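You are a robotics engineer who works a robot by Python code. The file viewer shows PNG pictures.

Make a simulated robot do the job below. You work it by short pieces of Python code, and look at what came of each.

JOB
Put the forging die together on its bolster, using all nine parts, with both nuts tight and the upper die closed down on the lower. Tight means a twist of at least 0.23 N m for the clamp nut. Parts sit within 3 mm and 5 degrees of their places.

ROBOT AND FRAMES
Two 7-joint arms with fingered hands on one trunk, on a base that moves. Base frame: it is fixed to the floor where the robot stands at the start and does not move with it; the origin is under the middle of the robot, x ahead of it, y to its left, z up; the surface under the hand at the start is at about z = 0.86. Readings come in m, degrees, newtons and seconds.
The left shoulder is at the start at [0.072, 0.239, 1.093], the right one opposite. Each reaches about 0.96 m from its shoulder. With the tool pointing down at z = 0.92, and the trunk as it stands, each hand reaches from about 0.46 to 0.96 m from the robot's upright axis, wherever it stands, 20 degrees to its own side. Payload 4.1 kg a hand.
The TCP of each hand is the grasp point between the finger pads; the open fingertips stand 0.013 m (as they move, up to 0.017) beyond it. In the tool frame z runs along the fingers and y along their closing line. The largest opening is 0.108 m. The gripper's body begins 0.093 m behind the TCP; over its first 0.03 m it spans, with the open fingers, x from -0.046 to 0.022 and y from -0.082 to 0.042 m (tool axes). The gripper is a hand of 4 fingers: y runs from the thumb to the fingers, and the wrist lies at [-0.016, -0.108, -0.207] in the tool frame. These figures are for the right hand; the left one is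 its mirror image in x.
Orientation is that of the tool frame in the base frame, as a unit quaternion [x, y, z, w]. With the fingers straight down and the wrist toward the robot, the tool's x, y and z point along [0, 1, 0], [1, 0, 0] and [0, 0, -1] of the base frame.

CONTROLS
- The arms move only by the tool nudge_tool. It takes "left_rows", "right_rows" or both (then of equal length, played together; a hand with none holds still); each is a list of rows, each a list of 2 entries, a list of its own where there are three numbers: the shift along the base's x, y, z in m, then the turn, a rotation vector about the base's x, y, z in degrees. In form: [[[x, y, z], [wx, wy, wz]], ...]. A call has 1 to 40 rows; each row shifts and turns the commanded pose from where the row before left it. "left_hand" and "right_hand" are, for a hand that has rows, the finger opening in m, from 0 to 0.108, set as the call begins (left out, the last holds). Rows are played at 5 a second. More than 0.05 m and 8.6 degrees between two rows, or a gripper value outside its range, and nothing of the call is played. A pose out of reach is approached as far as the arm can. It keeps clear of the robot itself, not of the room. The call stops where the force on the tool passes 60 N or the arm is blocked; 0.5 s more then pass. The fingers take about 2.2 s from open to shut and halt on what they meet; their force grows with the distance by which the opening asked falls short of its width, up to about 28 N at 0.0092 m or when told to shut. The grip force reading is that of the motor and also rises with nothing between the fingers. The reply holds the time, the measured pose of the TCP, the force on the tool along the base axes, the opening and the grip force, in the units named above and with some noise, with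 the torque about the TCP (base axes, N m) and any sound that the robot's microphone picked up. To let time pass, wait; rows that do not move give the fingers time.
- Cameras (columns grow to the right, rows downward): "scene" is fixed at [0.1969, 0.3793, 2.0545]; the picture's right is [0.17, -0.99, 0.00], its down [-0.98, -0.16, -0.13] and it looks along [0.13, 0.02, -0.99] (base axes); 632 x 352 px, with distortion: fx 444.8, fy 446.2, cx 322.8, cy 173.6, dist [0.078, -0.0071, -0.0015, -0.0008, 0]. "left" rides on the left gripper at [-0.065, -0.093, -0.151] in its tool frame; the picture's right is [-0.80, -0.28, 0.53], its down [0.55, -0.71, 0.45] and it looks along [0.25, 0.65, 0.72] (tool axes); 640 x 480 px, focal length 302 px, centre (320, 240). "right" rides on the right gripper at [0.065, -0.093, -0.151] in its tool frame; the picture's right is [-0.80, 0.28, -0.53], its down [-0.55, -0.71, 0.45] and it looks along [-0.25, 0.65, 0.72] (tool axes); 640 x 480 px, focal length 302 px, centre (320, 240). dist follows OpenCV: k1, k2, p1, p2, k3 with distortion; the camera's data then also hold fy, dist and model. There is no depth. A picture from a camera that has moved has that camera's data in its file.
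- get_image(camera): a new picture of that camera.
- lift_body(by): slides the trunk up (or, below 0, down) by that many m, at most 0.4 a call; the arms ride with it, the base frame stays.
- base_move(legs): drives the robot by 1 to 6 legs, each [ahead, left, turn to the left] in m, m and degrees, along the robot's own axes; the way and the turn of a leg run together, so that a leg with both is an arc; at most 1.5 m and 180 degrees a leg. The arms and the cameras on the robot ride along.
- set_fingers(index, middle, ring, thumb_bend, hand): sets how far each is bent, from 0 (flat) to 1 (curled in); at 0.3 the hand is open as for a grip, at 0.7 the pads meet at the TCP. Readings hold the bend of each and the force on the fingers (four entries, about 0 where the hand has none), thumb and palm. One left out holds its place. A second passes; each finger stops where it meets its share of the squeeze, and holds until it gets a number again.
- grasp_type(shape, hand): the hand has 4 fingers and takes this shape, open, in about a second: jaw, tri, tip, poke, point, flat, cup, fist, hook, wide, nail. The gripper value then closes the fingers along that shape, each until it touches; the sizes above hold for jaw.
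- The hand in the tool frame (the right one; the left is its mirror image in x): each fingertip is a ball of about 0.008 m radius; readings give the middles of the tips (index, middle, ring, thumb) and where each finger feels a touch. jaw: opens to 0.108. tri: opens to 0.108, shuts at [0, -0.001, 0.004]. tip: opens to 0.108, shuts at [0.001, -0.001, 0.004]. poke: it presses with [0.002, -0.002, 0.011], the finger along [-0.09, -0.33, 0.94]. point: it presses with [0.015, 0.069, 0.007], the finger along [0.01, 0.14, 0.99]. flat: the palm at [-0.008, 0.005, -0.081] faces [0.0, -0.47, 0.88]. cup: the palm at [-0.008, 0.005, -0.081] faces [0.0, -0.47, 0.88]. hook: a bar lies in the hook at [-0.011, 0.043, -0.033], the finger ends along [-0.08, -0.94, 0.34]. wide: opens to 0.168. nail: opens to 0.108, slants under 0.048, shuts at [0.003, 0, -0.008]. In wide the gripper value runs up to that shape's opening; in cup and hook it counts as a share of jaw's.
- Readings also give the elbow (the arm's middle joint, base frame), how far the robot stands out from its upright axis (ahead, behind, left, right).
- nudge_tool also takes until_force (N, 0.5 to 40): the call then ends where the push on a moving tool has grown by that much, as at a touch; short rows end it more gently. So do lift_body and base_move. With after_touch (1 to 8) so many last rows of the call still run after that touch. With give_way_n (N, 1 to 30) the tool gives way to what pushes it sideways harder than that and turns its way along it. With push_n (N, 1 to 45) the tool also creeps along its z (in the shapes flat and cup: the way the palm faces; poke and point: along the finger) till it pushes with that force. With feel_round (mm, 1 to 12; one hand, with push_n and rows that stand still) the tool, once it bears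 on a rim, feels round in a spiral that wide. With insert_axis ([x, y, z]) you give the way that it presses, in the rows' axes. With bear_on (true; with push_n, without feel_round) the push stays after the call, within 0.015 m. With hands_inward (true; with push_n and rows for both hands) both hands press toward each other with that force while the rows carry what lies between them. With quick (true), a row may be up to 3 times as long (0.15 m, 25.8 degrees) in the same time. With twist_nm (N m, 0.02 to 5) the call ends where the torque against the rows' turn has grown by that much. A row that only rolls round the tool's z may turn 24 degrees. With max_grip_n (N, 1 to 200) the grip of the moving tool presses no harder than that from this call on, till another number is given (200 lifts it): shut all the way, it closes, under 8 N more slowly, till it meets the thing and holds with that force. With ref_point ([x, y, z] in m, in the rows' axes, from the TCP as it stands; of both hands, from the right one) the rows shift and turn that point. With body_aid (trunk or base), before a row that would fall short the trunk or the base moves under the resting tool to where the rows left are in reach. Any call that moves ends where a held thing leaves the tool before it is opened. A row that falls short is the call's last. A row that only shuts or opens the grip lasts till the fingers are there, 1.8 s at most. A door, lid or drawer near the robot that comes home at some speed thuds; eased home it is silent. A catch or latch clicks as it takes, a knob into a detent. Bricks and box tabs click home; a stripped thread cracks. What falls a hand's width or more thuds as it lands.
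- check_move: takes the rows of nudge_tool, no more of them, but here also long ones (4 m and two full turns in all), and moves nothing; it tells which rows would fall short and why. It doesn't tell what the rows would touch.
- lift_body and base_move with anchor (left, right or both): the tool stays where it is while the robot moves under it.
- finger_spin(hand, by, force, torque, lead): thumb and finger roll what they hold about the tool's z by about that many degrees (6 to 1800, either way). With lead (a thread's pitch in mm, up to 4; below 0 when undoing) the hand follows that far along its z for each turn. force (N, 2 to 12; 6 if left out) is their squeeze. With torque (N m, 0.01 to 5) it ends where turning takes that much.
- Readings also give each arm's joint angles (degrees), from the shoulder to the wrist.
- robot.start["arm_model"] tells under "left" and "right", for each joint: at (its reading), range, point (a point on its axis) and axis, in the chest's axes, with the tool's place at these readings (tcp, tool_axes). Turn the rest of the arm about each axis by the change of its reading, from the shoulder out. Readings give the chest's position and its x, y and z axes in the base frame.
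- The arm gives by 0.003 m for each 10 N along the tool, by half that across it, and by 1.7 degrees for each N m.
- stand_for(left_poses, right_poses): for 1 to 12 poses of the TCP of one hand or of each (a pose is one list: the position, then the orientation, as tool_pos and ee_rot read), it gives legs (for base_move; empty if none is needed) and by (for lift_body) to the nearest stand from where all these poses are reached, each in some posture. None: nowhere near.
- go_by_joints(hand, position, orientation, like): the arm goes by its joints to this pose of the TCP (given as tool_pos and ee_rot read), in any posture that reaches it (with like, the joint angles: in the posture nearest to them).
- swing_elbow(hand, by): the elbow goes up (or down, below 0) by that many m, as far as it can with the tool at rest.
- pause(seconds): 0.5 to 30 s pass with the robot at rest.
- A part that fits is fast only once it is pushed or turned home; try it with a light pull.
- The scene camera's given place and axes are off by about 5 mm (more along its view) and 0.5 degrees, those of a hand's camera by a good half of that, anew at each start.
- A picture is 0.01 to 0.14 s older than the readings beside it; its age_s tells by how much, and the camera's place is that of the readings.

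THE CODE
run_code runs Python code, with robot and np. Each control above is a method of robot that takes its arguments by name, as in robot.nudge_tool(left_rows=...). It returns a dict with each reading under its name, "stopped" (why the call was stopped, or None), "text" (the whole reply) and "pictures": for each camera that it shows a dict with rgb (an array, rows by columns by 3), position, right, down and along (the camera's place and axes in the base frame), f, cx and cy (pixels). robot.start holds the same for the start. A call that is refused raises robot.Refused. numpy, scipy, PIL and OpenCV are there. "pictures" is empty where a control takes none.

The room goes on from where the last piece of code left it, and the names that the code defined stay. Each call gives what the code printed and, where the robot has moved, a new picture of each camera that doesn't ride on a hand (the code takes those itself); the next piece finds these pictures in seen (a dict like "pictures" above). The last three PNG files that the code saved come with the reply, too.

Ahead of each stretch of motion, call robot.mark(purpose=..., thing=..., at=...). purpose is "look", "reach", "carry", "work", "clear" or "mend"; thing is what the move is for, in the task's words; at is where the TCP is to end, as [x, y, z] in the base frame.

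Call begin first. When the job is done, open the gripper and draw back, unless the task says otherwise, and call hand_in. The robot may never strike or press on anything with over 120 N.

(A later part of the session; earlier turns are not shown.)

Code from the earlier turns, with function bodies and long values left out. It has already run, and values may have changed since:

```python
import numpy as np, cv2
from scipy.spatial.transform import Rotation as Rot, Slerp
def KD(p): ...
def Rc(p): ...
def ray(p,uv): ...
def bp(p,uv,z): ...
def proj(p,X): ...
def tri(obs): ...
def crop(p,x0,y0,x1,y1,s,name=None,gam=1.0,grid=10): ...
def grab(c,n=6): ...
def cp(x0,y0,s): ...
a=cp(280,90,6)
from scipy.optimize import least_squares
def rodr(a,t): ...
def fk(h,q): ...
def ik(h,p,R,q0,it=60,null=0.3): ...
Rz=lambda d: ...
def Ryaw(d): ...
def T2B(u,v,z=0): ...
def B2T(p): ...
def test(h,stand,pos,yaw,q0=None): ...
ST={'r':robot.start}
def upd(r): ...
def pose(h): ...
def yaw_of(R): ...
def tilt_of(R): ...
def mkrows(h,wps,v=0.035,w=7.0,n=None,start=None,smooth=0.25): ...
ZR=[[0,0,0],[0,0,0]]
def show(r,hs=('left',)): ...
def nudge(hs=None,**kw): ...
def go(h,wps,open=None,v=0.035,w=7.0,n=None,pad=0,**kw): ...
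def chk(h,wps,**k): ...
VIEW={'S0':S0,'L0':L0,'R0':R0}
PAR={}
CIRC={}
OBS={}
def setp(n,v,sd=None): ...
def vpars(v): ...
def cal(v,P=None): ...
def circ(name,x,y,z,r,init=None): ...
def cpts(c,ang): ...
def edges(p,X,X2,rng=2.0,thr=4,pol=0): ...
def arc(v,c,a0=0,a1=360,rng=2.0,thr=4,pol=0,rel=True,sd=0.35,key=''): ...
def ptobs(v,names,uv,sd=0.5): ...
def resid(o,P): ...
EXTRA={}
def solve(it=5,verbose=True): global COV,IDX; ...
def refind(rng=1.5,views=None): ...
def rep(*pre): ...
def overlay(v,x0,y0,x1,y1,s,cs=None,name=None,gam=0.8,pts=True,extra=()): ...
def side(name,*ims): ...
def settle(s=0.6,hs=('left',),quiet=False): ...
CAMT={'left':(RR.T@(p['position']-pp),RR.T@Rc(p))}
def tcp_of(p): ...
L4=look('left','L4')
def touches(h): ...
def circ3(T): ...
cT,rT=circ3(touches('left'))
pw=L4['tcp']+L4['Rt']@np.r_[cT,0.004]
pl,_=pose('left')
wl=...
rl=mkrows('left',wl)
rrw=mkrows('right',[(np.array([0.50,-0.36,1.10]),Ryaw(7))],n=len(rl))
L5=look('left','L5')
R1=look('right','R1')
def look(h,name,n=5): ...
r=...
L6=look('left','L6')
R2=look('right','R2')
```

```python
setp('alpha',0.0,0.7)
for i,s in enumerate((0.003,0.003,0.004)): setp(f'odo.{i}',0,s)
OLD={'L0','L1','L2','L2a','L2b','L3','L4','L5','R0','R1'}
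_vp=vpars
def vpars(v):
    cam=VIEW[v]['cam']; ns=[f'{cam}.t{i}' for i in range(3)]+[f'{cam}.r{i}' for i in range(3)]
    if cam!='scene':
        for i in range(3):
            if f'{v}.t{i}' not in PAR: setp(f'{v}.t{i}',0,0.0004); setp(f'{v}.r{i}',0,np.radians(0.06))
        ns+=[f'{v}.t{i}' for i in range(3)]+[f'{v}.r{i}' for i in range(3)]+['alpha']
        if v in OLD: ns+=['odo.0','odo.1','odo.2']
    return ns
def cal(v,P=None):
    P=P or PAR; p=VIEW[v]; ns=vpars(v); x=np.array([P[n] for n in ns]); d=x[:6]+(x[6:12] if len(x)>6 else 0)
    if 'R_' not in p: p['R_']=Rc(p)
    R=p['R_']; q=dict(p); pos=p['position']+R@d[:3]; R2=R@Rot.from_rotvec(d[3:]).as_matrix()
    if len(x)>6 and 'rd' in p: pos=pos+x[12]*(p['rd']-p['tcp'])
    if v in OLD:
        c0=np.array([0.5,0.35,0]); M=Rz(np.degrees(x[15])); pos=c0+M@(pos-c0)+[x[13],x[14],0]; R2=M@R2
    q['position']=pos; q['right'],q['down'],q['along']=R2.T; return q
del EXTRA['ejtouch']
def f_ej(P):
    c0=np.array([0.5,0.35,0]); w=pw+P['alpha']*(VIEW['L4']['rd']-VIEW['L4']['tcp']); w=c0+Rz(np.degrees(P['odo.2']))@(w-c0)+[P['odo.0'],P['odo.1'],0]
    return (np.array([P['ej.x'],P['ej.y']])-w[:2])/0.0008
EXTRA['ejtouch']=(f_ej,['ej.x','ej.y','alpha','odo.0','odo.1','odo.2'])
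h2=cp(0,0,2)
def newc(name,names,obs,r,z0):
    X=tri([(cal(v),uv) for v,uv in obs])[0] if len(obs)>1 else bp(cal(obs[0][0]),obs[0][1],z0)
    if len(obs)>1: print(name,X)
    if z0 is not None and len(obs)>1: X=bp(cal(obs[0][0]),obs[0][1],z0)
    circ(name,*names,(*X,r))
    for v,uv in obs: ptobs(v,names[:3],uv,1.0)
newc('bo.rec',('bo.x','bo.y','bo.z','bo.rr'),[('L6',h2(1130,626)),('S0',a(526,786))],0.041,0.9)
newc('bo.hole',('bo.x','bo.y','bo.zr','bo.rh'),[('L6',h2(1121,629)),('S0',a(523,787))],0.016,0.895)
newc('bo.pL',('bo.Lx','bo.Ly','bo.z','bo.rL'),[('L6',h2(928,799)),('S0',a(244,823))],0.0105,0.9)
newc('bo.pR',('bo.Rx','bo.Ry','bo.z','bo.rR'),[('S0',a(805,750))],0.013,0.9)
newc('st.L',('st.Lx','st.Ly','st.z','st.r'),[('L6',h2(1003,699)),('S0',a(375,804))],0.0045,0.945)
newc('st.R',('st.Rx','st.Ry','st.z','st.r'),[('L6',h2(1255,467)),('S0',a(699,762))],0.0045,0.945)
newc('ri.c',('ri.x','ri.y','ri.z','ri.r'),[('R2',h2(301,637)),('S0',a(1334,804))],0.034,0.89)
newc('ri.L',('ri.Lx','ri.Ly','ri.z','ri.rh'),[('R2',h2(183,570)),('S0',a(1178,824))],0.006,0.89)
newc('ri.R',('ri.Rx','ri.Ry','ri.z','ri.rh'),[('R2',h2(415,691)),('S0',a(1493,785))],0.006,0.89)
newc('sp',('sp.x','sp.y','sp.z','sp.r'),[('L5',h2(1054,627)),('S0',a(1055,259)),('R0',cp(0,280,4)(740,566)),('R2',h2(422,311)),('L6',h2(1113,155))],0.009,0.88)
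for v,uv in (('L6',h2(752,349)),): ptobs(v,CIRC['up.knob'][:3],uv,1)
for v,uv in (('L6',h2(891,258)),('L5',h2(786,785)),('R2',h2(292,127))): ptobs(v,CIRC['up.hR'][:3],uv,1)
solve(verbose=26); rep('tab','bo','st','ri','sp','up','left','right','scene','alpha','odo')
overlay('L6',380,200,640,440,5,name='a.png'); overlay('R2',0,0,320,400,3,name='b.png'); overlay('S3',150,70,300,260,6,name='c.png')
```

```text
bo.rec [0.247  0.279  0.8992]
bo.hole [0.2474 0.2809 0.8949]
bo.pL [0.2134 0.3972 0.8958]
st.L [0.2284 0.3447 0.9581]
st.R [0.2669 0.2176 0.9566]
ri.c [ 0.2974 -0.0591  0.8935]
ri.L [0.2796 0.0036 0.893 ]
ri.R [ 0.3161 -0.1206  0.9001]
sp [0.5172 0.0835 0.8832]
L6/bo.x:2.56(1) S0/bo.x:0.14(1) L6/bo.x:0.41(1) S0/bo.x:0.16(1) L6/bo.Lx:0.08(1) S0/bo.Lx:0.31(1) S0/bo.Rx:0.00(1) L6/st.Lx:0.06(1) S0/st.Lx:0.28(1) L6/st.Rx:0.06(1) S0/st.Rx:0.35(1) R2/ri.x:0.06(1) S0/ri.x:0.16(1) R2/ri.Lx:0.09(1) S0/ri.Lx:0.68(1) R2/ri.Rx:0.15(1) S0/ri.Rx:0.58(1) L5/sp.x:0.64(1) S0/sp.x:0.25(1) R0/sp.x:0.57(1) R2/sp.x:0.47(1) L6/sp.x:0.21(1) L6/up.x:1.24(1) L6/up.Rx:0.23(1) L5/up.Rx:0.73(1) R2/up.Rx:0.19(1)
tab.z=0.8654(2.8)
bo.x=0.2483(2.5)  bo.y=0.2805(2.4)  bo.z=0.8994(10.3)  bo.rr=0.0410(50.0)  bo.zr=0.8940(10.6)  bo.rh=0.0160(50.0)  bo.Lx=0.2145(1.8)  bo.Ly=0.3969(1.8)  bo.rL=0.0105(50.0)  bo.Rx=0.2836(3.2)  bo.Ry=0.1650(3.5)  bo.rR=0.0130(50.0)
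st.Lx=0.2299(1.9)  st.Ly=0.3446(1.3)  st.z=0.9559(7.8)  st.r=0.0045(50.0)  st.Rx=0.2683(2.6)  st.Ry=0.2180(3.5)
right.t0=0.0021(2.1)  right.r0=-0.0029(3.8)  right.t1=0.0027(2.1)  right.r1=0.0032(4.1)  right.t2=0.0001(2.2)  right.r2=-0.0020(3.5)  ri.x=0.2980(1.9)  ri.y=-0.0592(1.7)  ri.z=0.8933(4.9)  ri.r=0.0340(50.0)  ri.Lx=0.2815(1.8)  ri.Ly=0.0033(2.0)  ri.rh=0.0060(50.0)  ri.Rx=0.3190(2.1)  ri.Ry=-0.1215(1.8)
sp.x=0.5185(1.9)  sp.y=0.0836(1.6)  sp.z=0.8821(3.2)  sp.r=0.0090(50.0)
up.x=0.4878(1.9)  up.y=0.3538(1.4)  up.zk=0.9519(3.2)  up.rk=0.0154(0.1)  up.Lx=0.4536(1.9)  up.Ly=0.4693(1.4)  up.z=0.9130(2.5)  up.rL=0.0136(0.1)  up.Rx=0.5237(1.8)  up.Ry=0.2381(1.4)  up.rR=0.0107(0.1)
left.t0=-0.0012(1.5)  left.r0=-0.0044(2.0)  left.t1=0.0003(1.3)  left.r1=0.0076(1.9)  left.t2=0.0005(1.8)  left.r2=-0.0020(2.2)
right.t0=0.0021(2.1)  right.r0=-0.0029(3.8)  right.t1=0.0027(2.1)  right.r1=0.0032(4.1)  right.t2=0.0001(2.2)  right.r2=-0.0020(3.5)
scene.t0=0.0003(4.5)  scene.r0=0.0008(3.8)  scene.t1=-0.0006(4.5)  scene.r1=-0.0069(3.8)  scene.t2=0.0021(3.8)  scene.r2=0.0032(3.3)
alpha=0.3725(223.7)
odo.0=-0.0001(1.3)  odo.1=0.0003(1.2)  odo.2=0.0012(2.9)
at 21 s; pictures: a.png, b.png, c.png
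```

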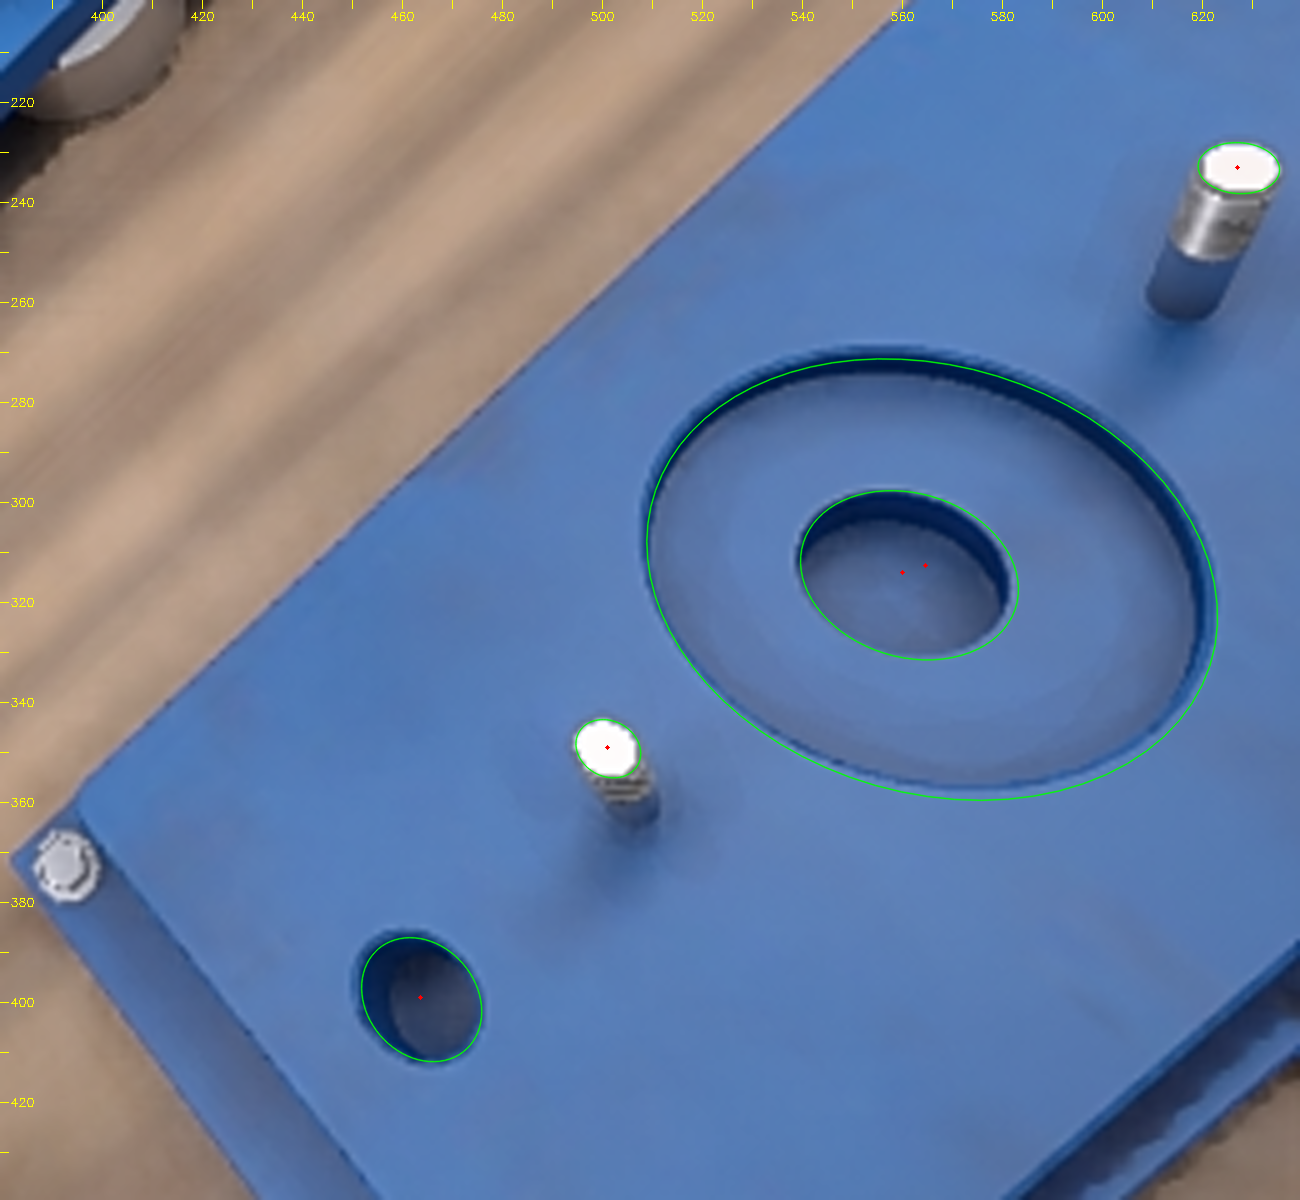

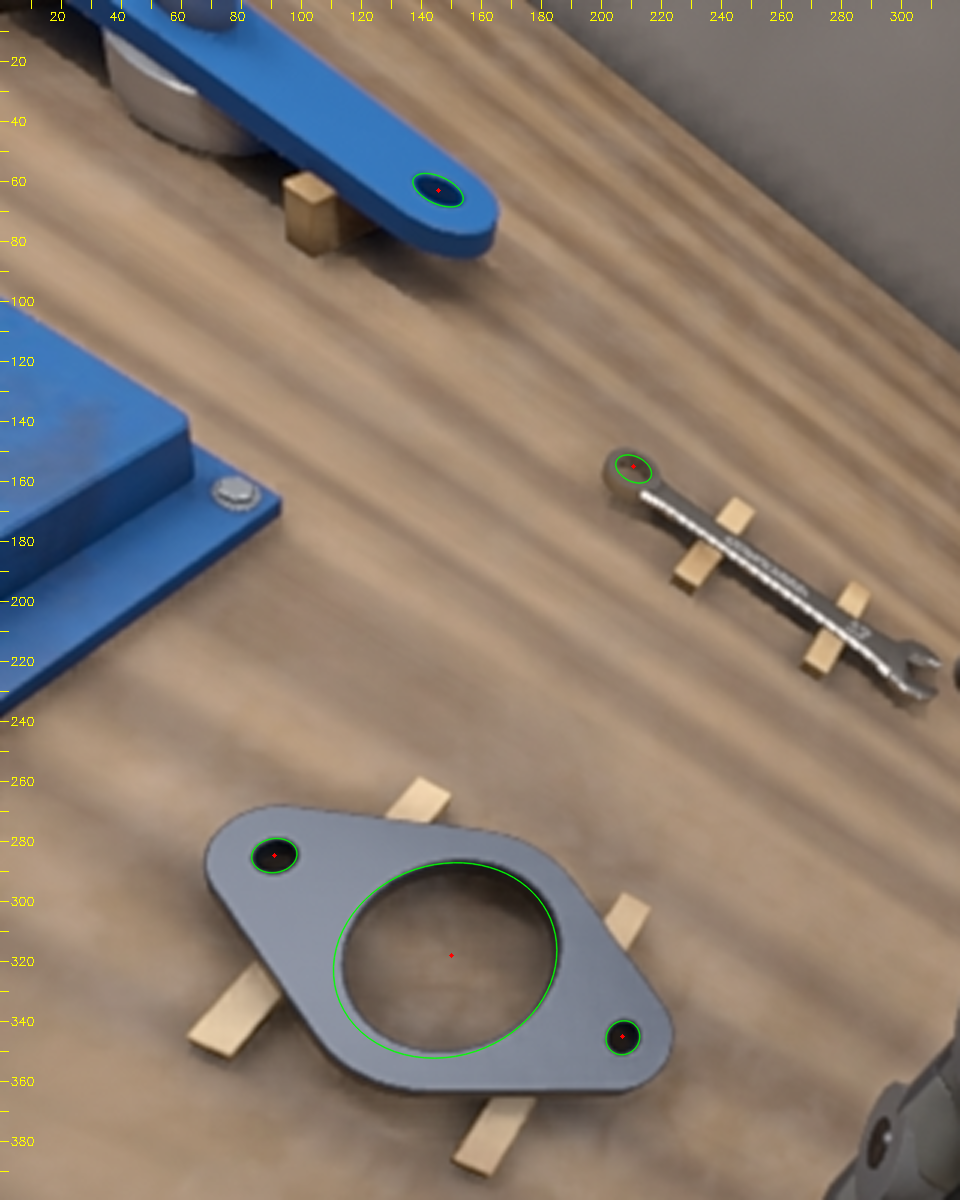

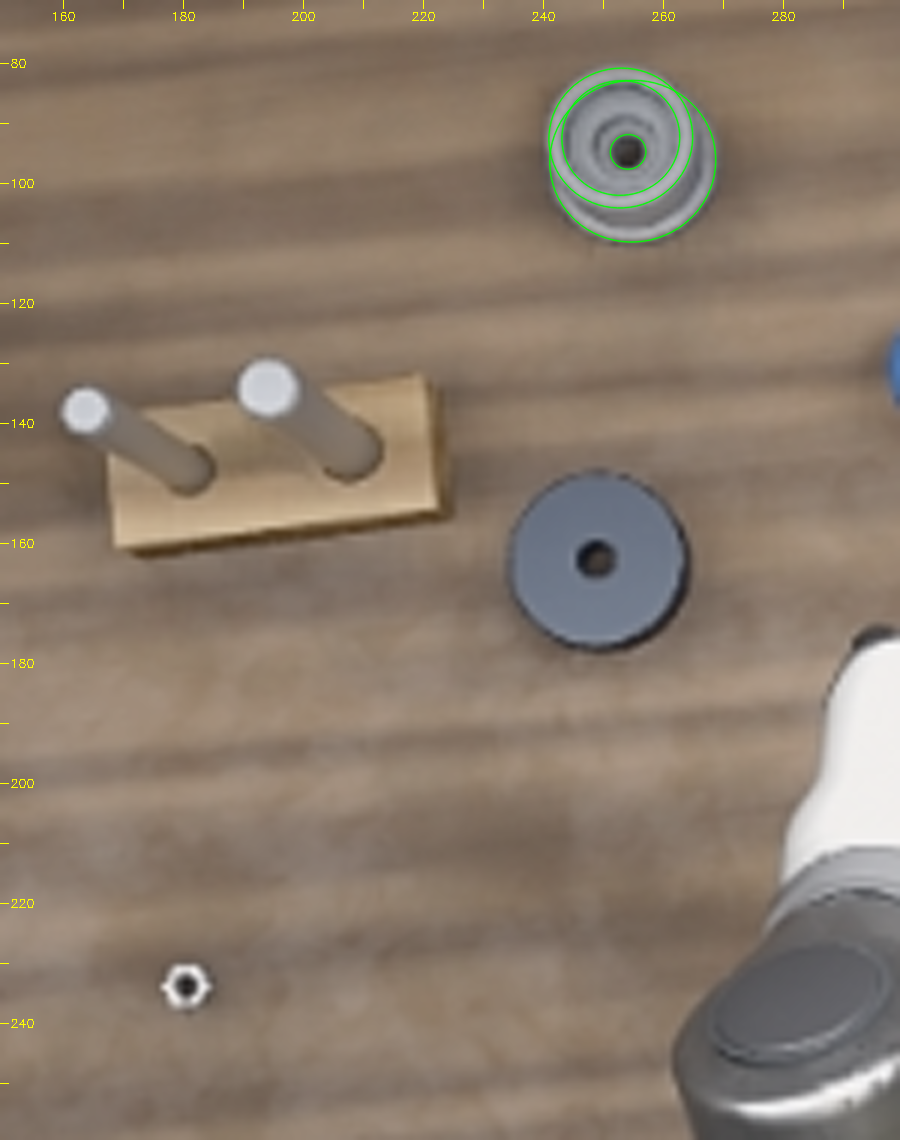

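```python
def drop_pts(v,*prefs):
    for k in [k for k in OBS if k[0]==v and k[2]=='pt' and k[1][0].startswith(prefs)]: del OBS[k]
EXTRA['sym']=(lambda P:np.array([P['st.Lx']+P['st.Rx']-2*P['bo.x'],P['st.Ly']+P['st.Ry']-2*P['bo.y'],P['bo.Lx']+P['bo.Rx']-2*P['bo.x'],P['bo.Ly']+P['bo.Ry']-2*P['bo.y'],
   ((P['st.Lx']-P['st.Rx'])*(P['bo.Ly']-P['bo.Ry'])-(P['st.Ly']-P['st.Ry'])*(P['bo.Lx']-P['bo.Rx']))/0.24])/0.0002,['st.Lx','st.Ly','st.Rx','st.Ry','bo.x','bo.y','bo.Lx','bo.Ly','bo.Rx','bo.Ry'])
EXTRA['symr']=(lambda P:np.array([P['ri.Lx']+P['ri.Rx']-2*P['ri.x'],P['ri.Ly']+P['ri.Ry']-2*P['ri.y']])/0.0002,['ri.Lx','ri.Ly','ri.Rx','ri.Ry','ri.x','ri.y'])
for v in ('L6','S0'):
    drop_pts(v,'bo.','st.'); rg=3 if v=='L6' else 1.2
    for c_ in ('bo.rec','bo.hole','bo.pL','bo.pR'): arc(v,c_,0,360,rg,pol=1)
    for c_ in ('st.L','st.R'): arc(v,c_,0,360,1.5,pol=-1)
for v in ('R2','S0'):
    drop_pts(v,'ri.')
    for c_ in ('ri.c','ri.L','ri.R'): arc(v,c_,0,360,3 if v=='R2' and c_=='ri.c' else 1.3,pol=1)
for v in ('L6','L5','R2'): drop_pts(v,'up.R'); arc(v,'up.hR',0,360,1.5)
C3=cp(150,70,6)
newc('pad.top',('pad.x','pad.y','pad.z','pad.r'),[('S3',C3(596,559))],0.0385,0.879)
circ('pad.hole','pad.x','pad.y','pad.z','pad.rh',(0,0,0,0.008))
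drop_pts('S3','pad'); arc('S3','pad.top',0,360,1.2); arc('S3','pad.hole',0,360,1.0,pol=1)
ptobs('L6',CIRC['pad.top'][:3],h2(555,717),2)
newc('pB.top',('pB.x','pB.y','pB.z','pB.r'),[('S3',C3(268,388)),('L6',h2(282,712))],0.012,None)
newc('pS.top',('pS.x','pS.y','pS.z','pS.r'),[('S3',C3(86,410))],0.0095,PAR['pB.z'])
circ('pB.foot','pB.x','pB.y','blk.z','pB.rf',(0,0,0.895,0.013)); circ('pS.foot','pS.x','pS.y','blk.z','pS.rf',(0,0,0.895,0.0105))
del OBS[('L6',CIRC['pB.top'][:3],'pt')]
ptobs('S3',CIRC['pB.foot'][:3],C3(351,450),0.5);ptobs('S3',CIRC['pS.foot'][:3],C3(190,469),0.5);ptobs('L6',CIRC['pB.foot'][:3],h2(430,737),1);ptobs('L6',CIRC['pS.foot'][:3],h2(369,797),1)
solve(verbose=False);refind(1.5);solve(verbose=34); rep('tab','bo','st','ri.','pad','pB','pS','blk','left','alpha','odo')
overlay('L6',380,200,640,440,4,name='a.png');overlay('L6',90,320,390,440,5,name='b.png')
```

```text
pB.top [0.3772 0.7242 1.0186]
R0/sp.x:0.52(1) R2/sp.x:0.31(1) L6/sp.x:0.14(1) L6/up.x:0.92(1) L6/bo.rec:0.45(70) L6/bo.hole:0.11(67) L6/bo.pL:0.49(49) L6/st.L:0.17(22) L6/st.R:0.16(19) S0/bo.rec:0.28(70) S0/bo.hole:0.12(31) S0/bo.pL:0.14(22) S0/bo.pR:0.13(26) S0/st.L:0.15(8) S0/st.R:0.13(8) R2/ri.c:0.16(70) R2/ri.L:0.10(25) R2/ri.R:0.09(26) S0/ri.c:0.26(64) S0/ri.L:0.06(12) S0/ri.R:0.07(11) L6/up.hR:0.29(33) L5/up.hR:0.30(47) R2/up.hR:0.38(29) S3/pad.top:0.25(70) S3/pad.hole:0.16(16) L6/pad.x:0.11(1) S3/pB.x:0.13(1) S3/pS.x:0.20(1) S3/pB.x:0.09(1) S3/pS.x:0.07(1) L6/pB.x:0.40(1) L6/pS.x:0.17(1)
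tab.z=0.8664(2.7)
bo.x=0.2504(1.1)  bo.y=0.2820(1.0)  bo.z=0.9017(2.6)  bo.rr=0.0407(0.2)  bo.zr=0.8933(2.6)  bo.rh=0.0157(0.1)  bo.Lx=0.2156(1.1)  bo.Ly=0.3973(1.0)  bo.rL=0.0110(0.1)  bo.Rx=0.2853(1.2)  bo.Ry=0.1666(1.1)  bo.rR=0.0134(0.3)
st.Lx=0.2313(1.1)  st.Ly=0.3455(0.9)  st.z=0.9553(2.5)  st.r=0.0042(0.1)  st.Rx=0.2696(1.1)  st.Ry=0.2184(1.1)
ri.x=0.3010(1.3)  ri.y=-0.0583(1.1)  ri.z=0.8884(2.4)  ri.r=0.0345(0.2)  ri.Lx=0.2819(1.2)  ri.Ly=0.0050(1.1)  ri.rh=0.0063(0.1)  ri.Rx=0.3201(1.3)  ri.Ry=-0.1216(1.2)
pad.x=0.3502(1.6)  pad.y=0.6115(1.7)  pad.z=0.8840(6.7)  pad.r=0.0369(0.4)  pad.rh=0.0087(0.3)
pB.x=0.3787(1.8)  pB.y=0.7230(2.1)  pB.z=1.0197(8.2)  pB.r=0.0120(50.0)  pB.rf=0.0130(50.0)
pS.x=0.3586(1.8)  pS.y=0.7904(2.3)  pS.z=1.0198(7.4)  pS.r=0.0095(50.0)  pS.rf=0.0105(50.0)
blk.z=0.8978(3.5)
left.t0=-0.0013(1.5)  left.r0=-0.0033(1.5)  left.t1=0.0004(1.2)  left.r1=0.0057(1.5)  left.t2=0.0011(1.7)  left.r2=-0.0018(1.6)
alpha=0.4440(201.6)
odo.0=0.0006(0.9)  odo.1=0.0006(0.8)  odo.2=0.0021(2.0)
at 21 s; pictures: a.png, b.png
```

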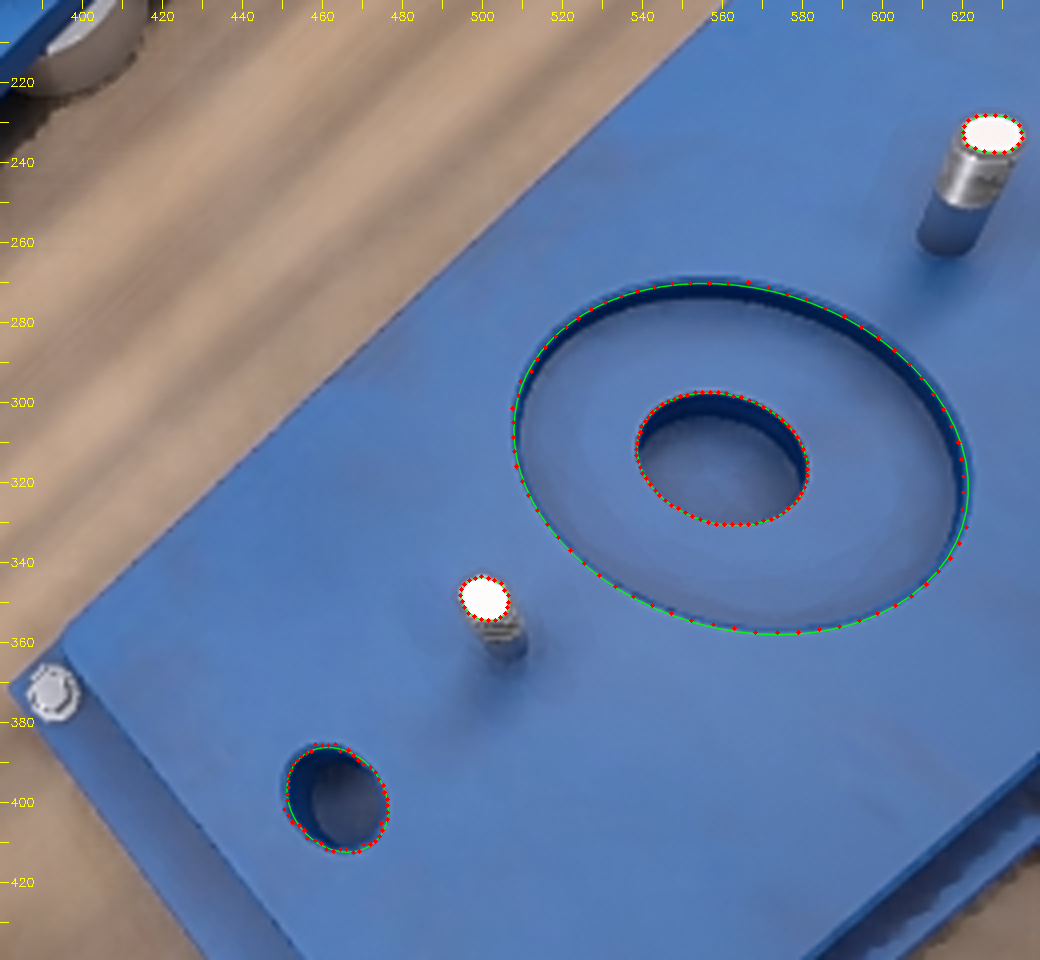

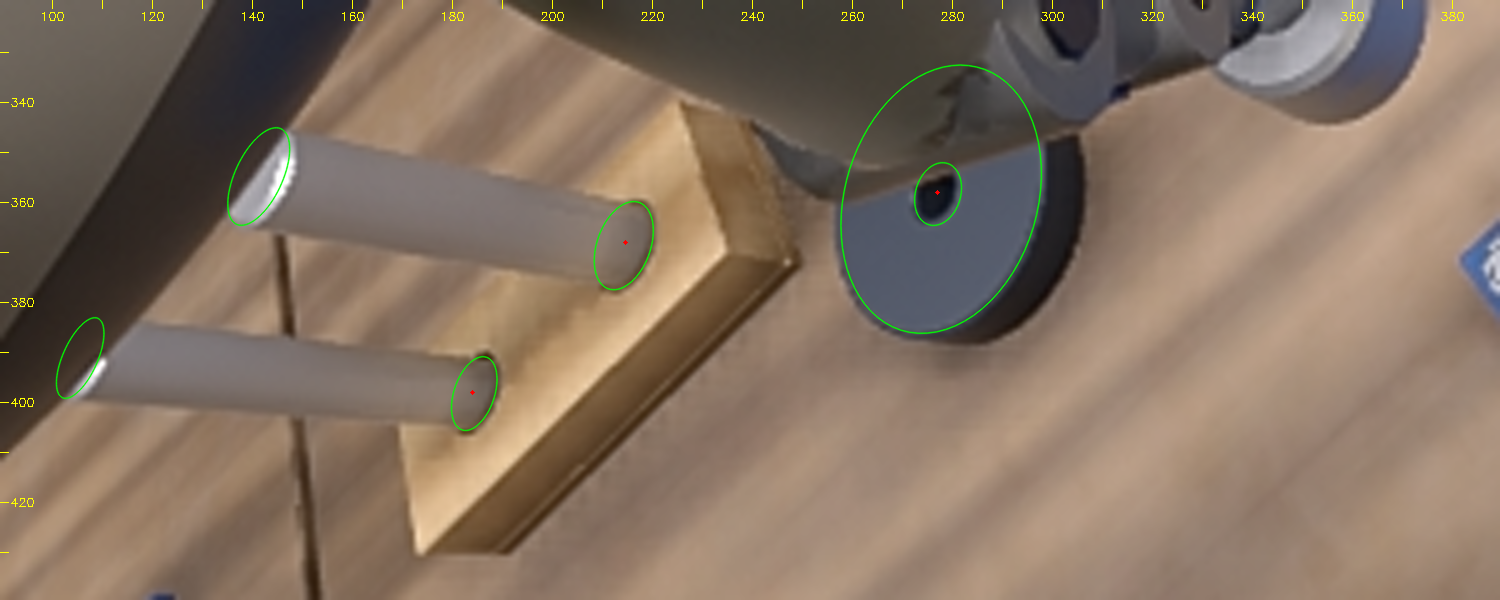

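```python
r=go('left',[(np.array([0.2535,0.312,1.02]),Ryaw(2))],v=0.03,pad=2)
L7=look('left','L7')
overlay('L7',280,100,640,440,4,name='a.png')
```

```text
t 23.5 stopped: None
left pos [0.2535, 0.3152, 1.0217] yaw 2.11 tilt [ 0.   -0.16] F [-0.3, -0.4, -1.4] M [-0.03, 0.02, -0.01] open 0.0044 grip 12.0
   ff [5.1, 10.2, 0.0, 0.0, 9.2, 0.0] tips [[-0.0088, 0.0061, 0.0038], [0.0114, 0.0106, 0.0043], [0.0271, 0.0033, -0.0007], [-0.0009, -0.0108, 0.0023]] 
   q [38.7, 42.5, -66.3, 133.1, 15.6, -91.7, 77.5] elbow [-0.0005, 0.6306, 1.1559]
  | left_touch: [[-0.0034, 0.0037, 0.0035], [0.008, 0.0059, 0.0037], -, [0.0009, -0.0047, 0.0028]]
  | left joints allow a turn about the tool's z of: [270.0, -30.0]
L7 tcp [0.2516 0.3143 1.0227] vs reading (mm) [-1.9 -0.9  1. ] deg [ 0.11 -0.21 -0.07] sd 0.0
at 23 s; pictures: scene, a.png
```

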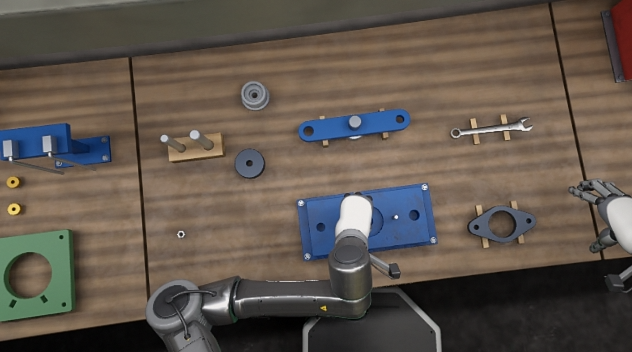

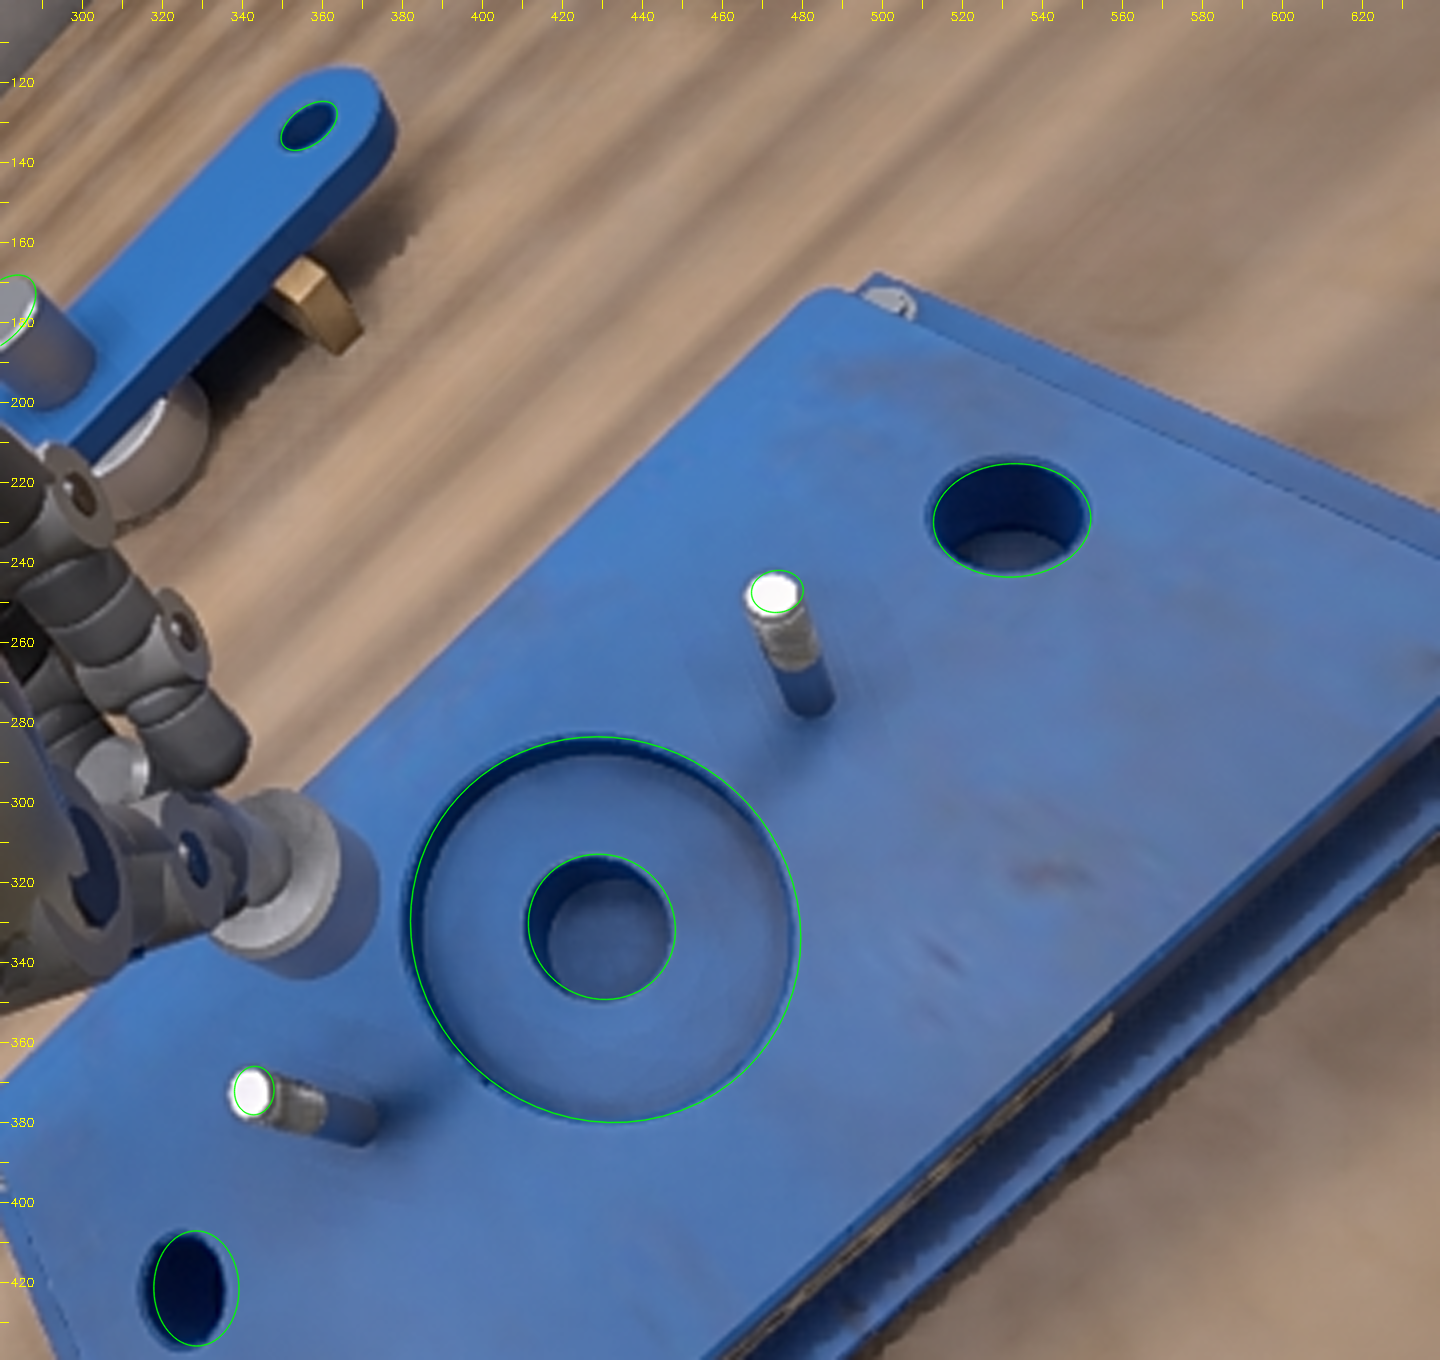

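```python
side('a.png',crop(L7,370,275,490,390,8,None,0.8),crop(L7,500,205,565,255,8,None,0.8))
side('b.png',crop(L7,300,355,385,450,8,None,0.8),crop(L7,455,230,505,290,12,None,0.8))
class Held:
    """circles: (name, centre in object frame, radius, a0,a1,pol)"""
    def __init__(s,circles): s.c=circles
    def pts(s,P,R,c,ang,k=1):
        return P+(np.array(c[1])+np.c_[c[2]*k*np.cos(ang),c[2]*k*np.sin(ang),0*ang])@R.T
    def fit(s,v,P0,R0,sd_p=(0.003,0.003,0.0005),sd_r=(3,3,0.01),rngs=(3,1.5,1.2),extra=None,thr=4):
        p=cal(v); x=np.zeros(6); un=lambda x:(P0+x[:3],Rot.from_rotvec(x[3:]).as_matrix()@R0)
        for rng in rngs:
            P,R=un(x); E=[]
            for c in s.c:
                d=R.T@(p['position']-P)-c[1]; b0=np.arctan2(d[1],d[0]); rad=c[2]*p['f']/np.linalg.norm(d)
                ang=b0+np.radians(np.linspace(c[3],c[4],int(np.clip(rad*np.radians(c[4]-c[3])/1.2,8,70))))
                E.append(edges(p,s.pts(P,R,c,ang),s.pts(P,R,c,ang,1.1),rng,thr,c[5]))
            def res(x,raw=False):
                P,R=un(x); o=[]
                for c,e in zip(s.c,E):
                    if len(e)==0: o.append(np.zeros(0)); continue
                    d=ray(p,e)@R; O=R.T@(p['position']-P)-c[1]; X=O-d*(O[2]/d[:,2])[:,None]; an=np.arctan2(X[:,1],X[:,0])
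                    u=proj(p,s.pts(P,R,c,an)); t=proj(p,s.pts(P,R,c,an+.02))-u; t/=np.linalg.norm(t,axis=1,keepdims=True); dd=e-u
                    r_=dd[:,0]*t[:,1]-dd[:,1]*t[:,0]
                    o.append(r_ if raw else np.sign(r_)*np.sqrt(np.log1p((r_/0.6)**2))*0.6/(0.35*np.sqrt(max(1,len(e)/12))))
                if raw: return o
                return np.concatenate(o+[x[:3]/np.array(sd_p),np.degrees(x[3:])/np.array(sd_r)]+([extra(P,R)] if extra else []))
            so=least_squares(res,x,x_scale=[1e-3]*3+[1e-2]*3); x=so.x
        s.E=E; s.P,s.R=un(x); sd=np.sqrt(np.diag(np.linalg.inv(so.jac.T@so.jac)))
        print('held P',s.P,'tilt',np.degrees(s.R[:2,2]).round(2),'yaw %.2f'%np.degrees(np.arctan2(s.R[1,0],s.R[0,0])),'sd mm',(sd[:3]*1e3).round(2),'deg',np.degrees(sd[3:]).round(2),[(c[0],len(r_),round(float(np.sqrt(np.mean(r_**2))),2)) for c,r_ in zip(s.c,res(x,True)) if len(r_)])
        return s.P,s.R
    def draw(s,v,x0,y0,x1,y1,sc,cs=(),gam=0.8,PR=None):
        P,R=PR or (s.P,s.R)
        im=overlay(v,x0,y0,x1,y1,sc,cs,gam=gam,pts=False,extra=[s.pts(P,R,c,np.linspace(0,2*np.pi,72)) for c in s.c])
        for e in getattr(s,'E',[]):
            for q in e: cv2.circle(im,tuple(int(t) for t in (q-[x0,y0]+.5)*sc),2,(255,0,0),-1)
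        return im
def vtcp(v):
    """true-ish tool pose of a view, consistent with the fit"""
    p=cal(v); cam=p['cam']; d=np.array([PAR[f'{cam}.t{i}'] for i in range(3)]+[PAR[f'{cam}.r{i}'] for i in range(3)])
    R=Rc(p)@Rot.from_rotvec(-d[3:]).as_matrix(); pos=p['position']-R@d[:3]; t,Rtc=CAMT[cam]; Rt=R@Rtc.T
    return pos-Rt@t,Rt
for c_ in ('bo.hole',): arc('L7',c_,0,360,2,pol=1)
for c_ in ('st.L','st.R'): arc('L7',c_,0,360,1.5,pol=-1)
arc('L7','up.hR',0,360,1.5)
solve(verbose=4); rep('tab','bo','st','alpha','L7')
t4,R4=vtcp('L4'); foot_t=R4.T@(np.array([PAR['ej.x'],PAR['ej.y'],PAR['tab.z']])-t4); print('foot in tool',foot_t)
Hh=PAR['ej.zh']-PAR['tab.z'];Ht=PAR['ej.zt']-PAR['tab.z']
ej=Held([('foot',(0,0,0),PAR['ej.rh'],-70,70,0),('head',(0,0,Hh),PAR['ej.rh'],-60,125,0),('top',(0,0,Ht),PAR['ej.rs'],60,200,0)])
t7,R7=vtcp('L7')
cT,rT=circ3(touches('left')); print(cT,rT); G=t7+R7@np.r_[cT,0.0033]
P,R=ej.fit('L7',t7+R7@foot_t,np.eye(3),extra=lambda P,R:(R.T@(G-P))[:2]/0.0008)
print('foot in tool',R7.T@(P-t7),'axis in tool',R7.T@R[:,2])
side('c.png',ej.draw('L7',280,270,390,360,10))
```

```text
L7/bo.hole:0.14(70) L7/st.L:0.14(24) L7/st.R:0.13(17) L7/up.hR:0.22(37)
tab.z=0.8666(2.7)
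bo.x=0.2500(1.1)  bo.y=0.2825(0.9)  bo.z=0.9029(2.4)  bo.rr=0.0406(0.1)  bo.zr=0.8945(2.4)  bo.rh=0.0157(0.1)  bo.Lx=0.2153(1.1)  bo.Ly=0.3977(0.9)  bo.rL=0.0110(0.1)  bo.Rx=0.2848(1.1)  bo.Ry=0.1674(1.0)  bo.rR=0.0134(0.3)
st.Lx=0.2310(1.1)  st.Ly=0.3459(0.9)  st.z=0.9564(2.3)  st.r=0.0041(0.0)  st.Rx=0.2691(1.1)  st.Ry=0.2192(0.9)
alpha=0.3635(181.5)
L7.t0=0.0002(0.3)  L7.r0=0.0001(0.8)  L7.t1=-0.0003(0.3)  L7.r1=0.0002(0.9)  L7.t2=0.0000(0.3)  L7.r2=-0.0003(0.9)
foot in tool [0.0013 0.0011 0.0481]
[0.0029 0.0016] 0.006642335329777905
held P [0.2517 0.3155 0.9744] tilt [2.59 1.12] yaw -0.03 sd mm [0.17 0.14 0.41] deg [0.2  0.23 0.01] [('foot', 39, 0.13), ('head', 55, 0.23), ('top', 23, 0.36)]
foot in tool [ 0.0013 -0.0009  0.0479] axis in tool [ 0.0165  0.0496 -0.9986]
at 23 s; pictures: a.png, b.png, c.png
```

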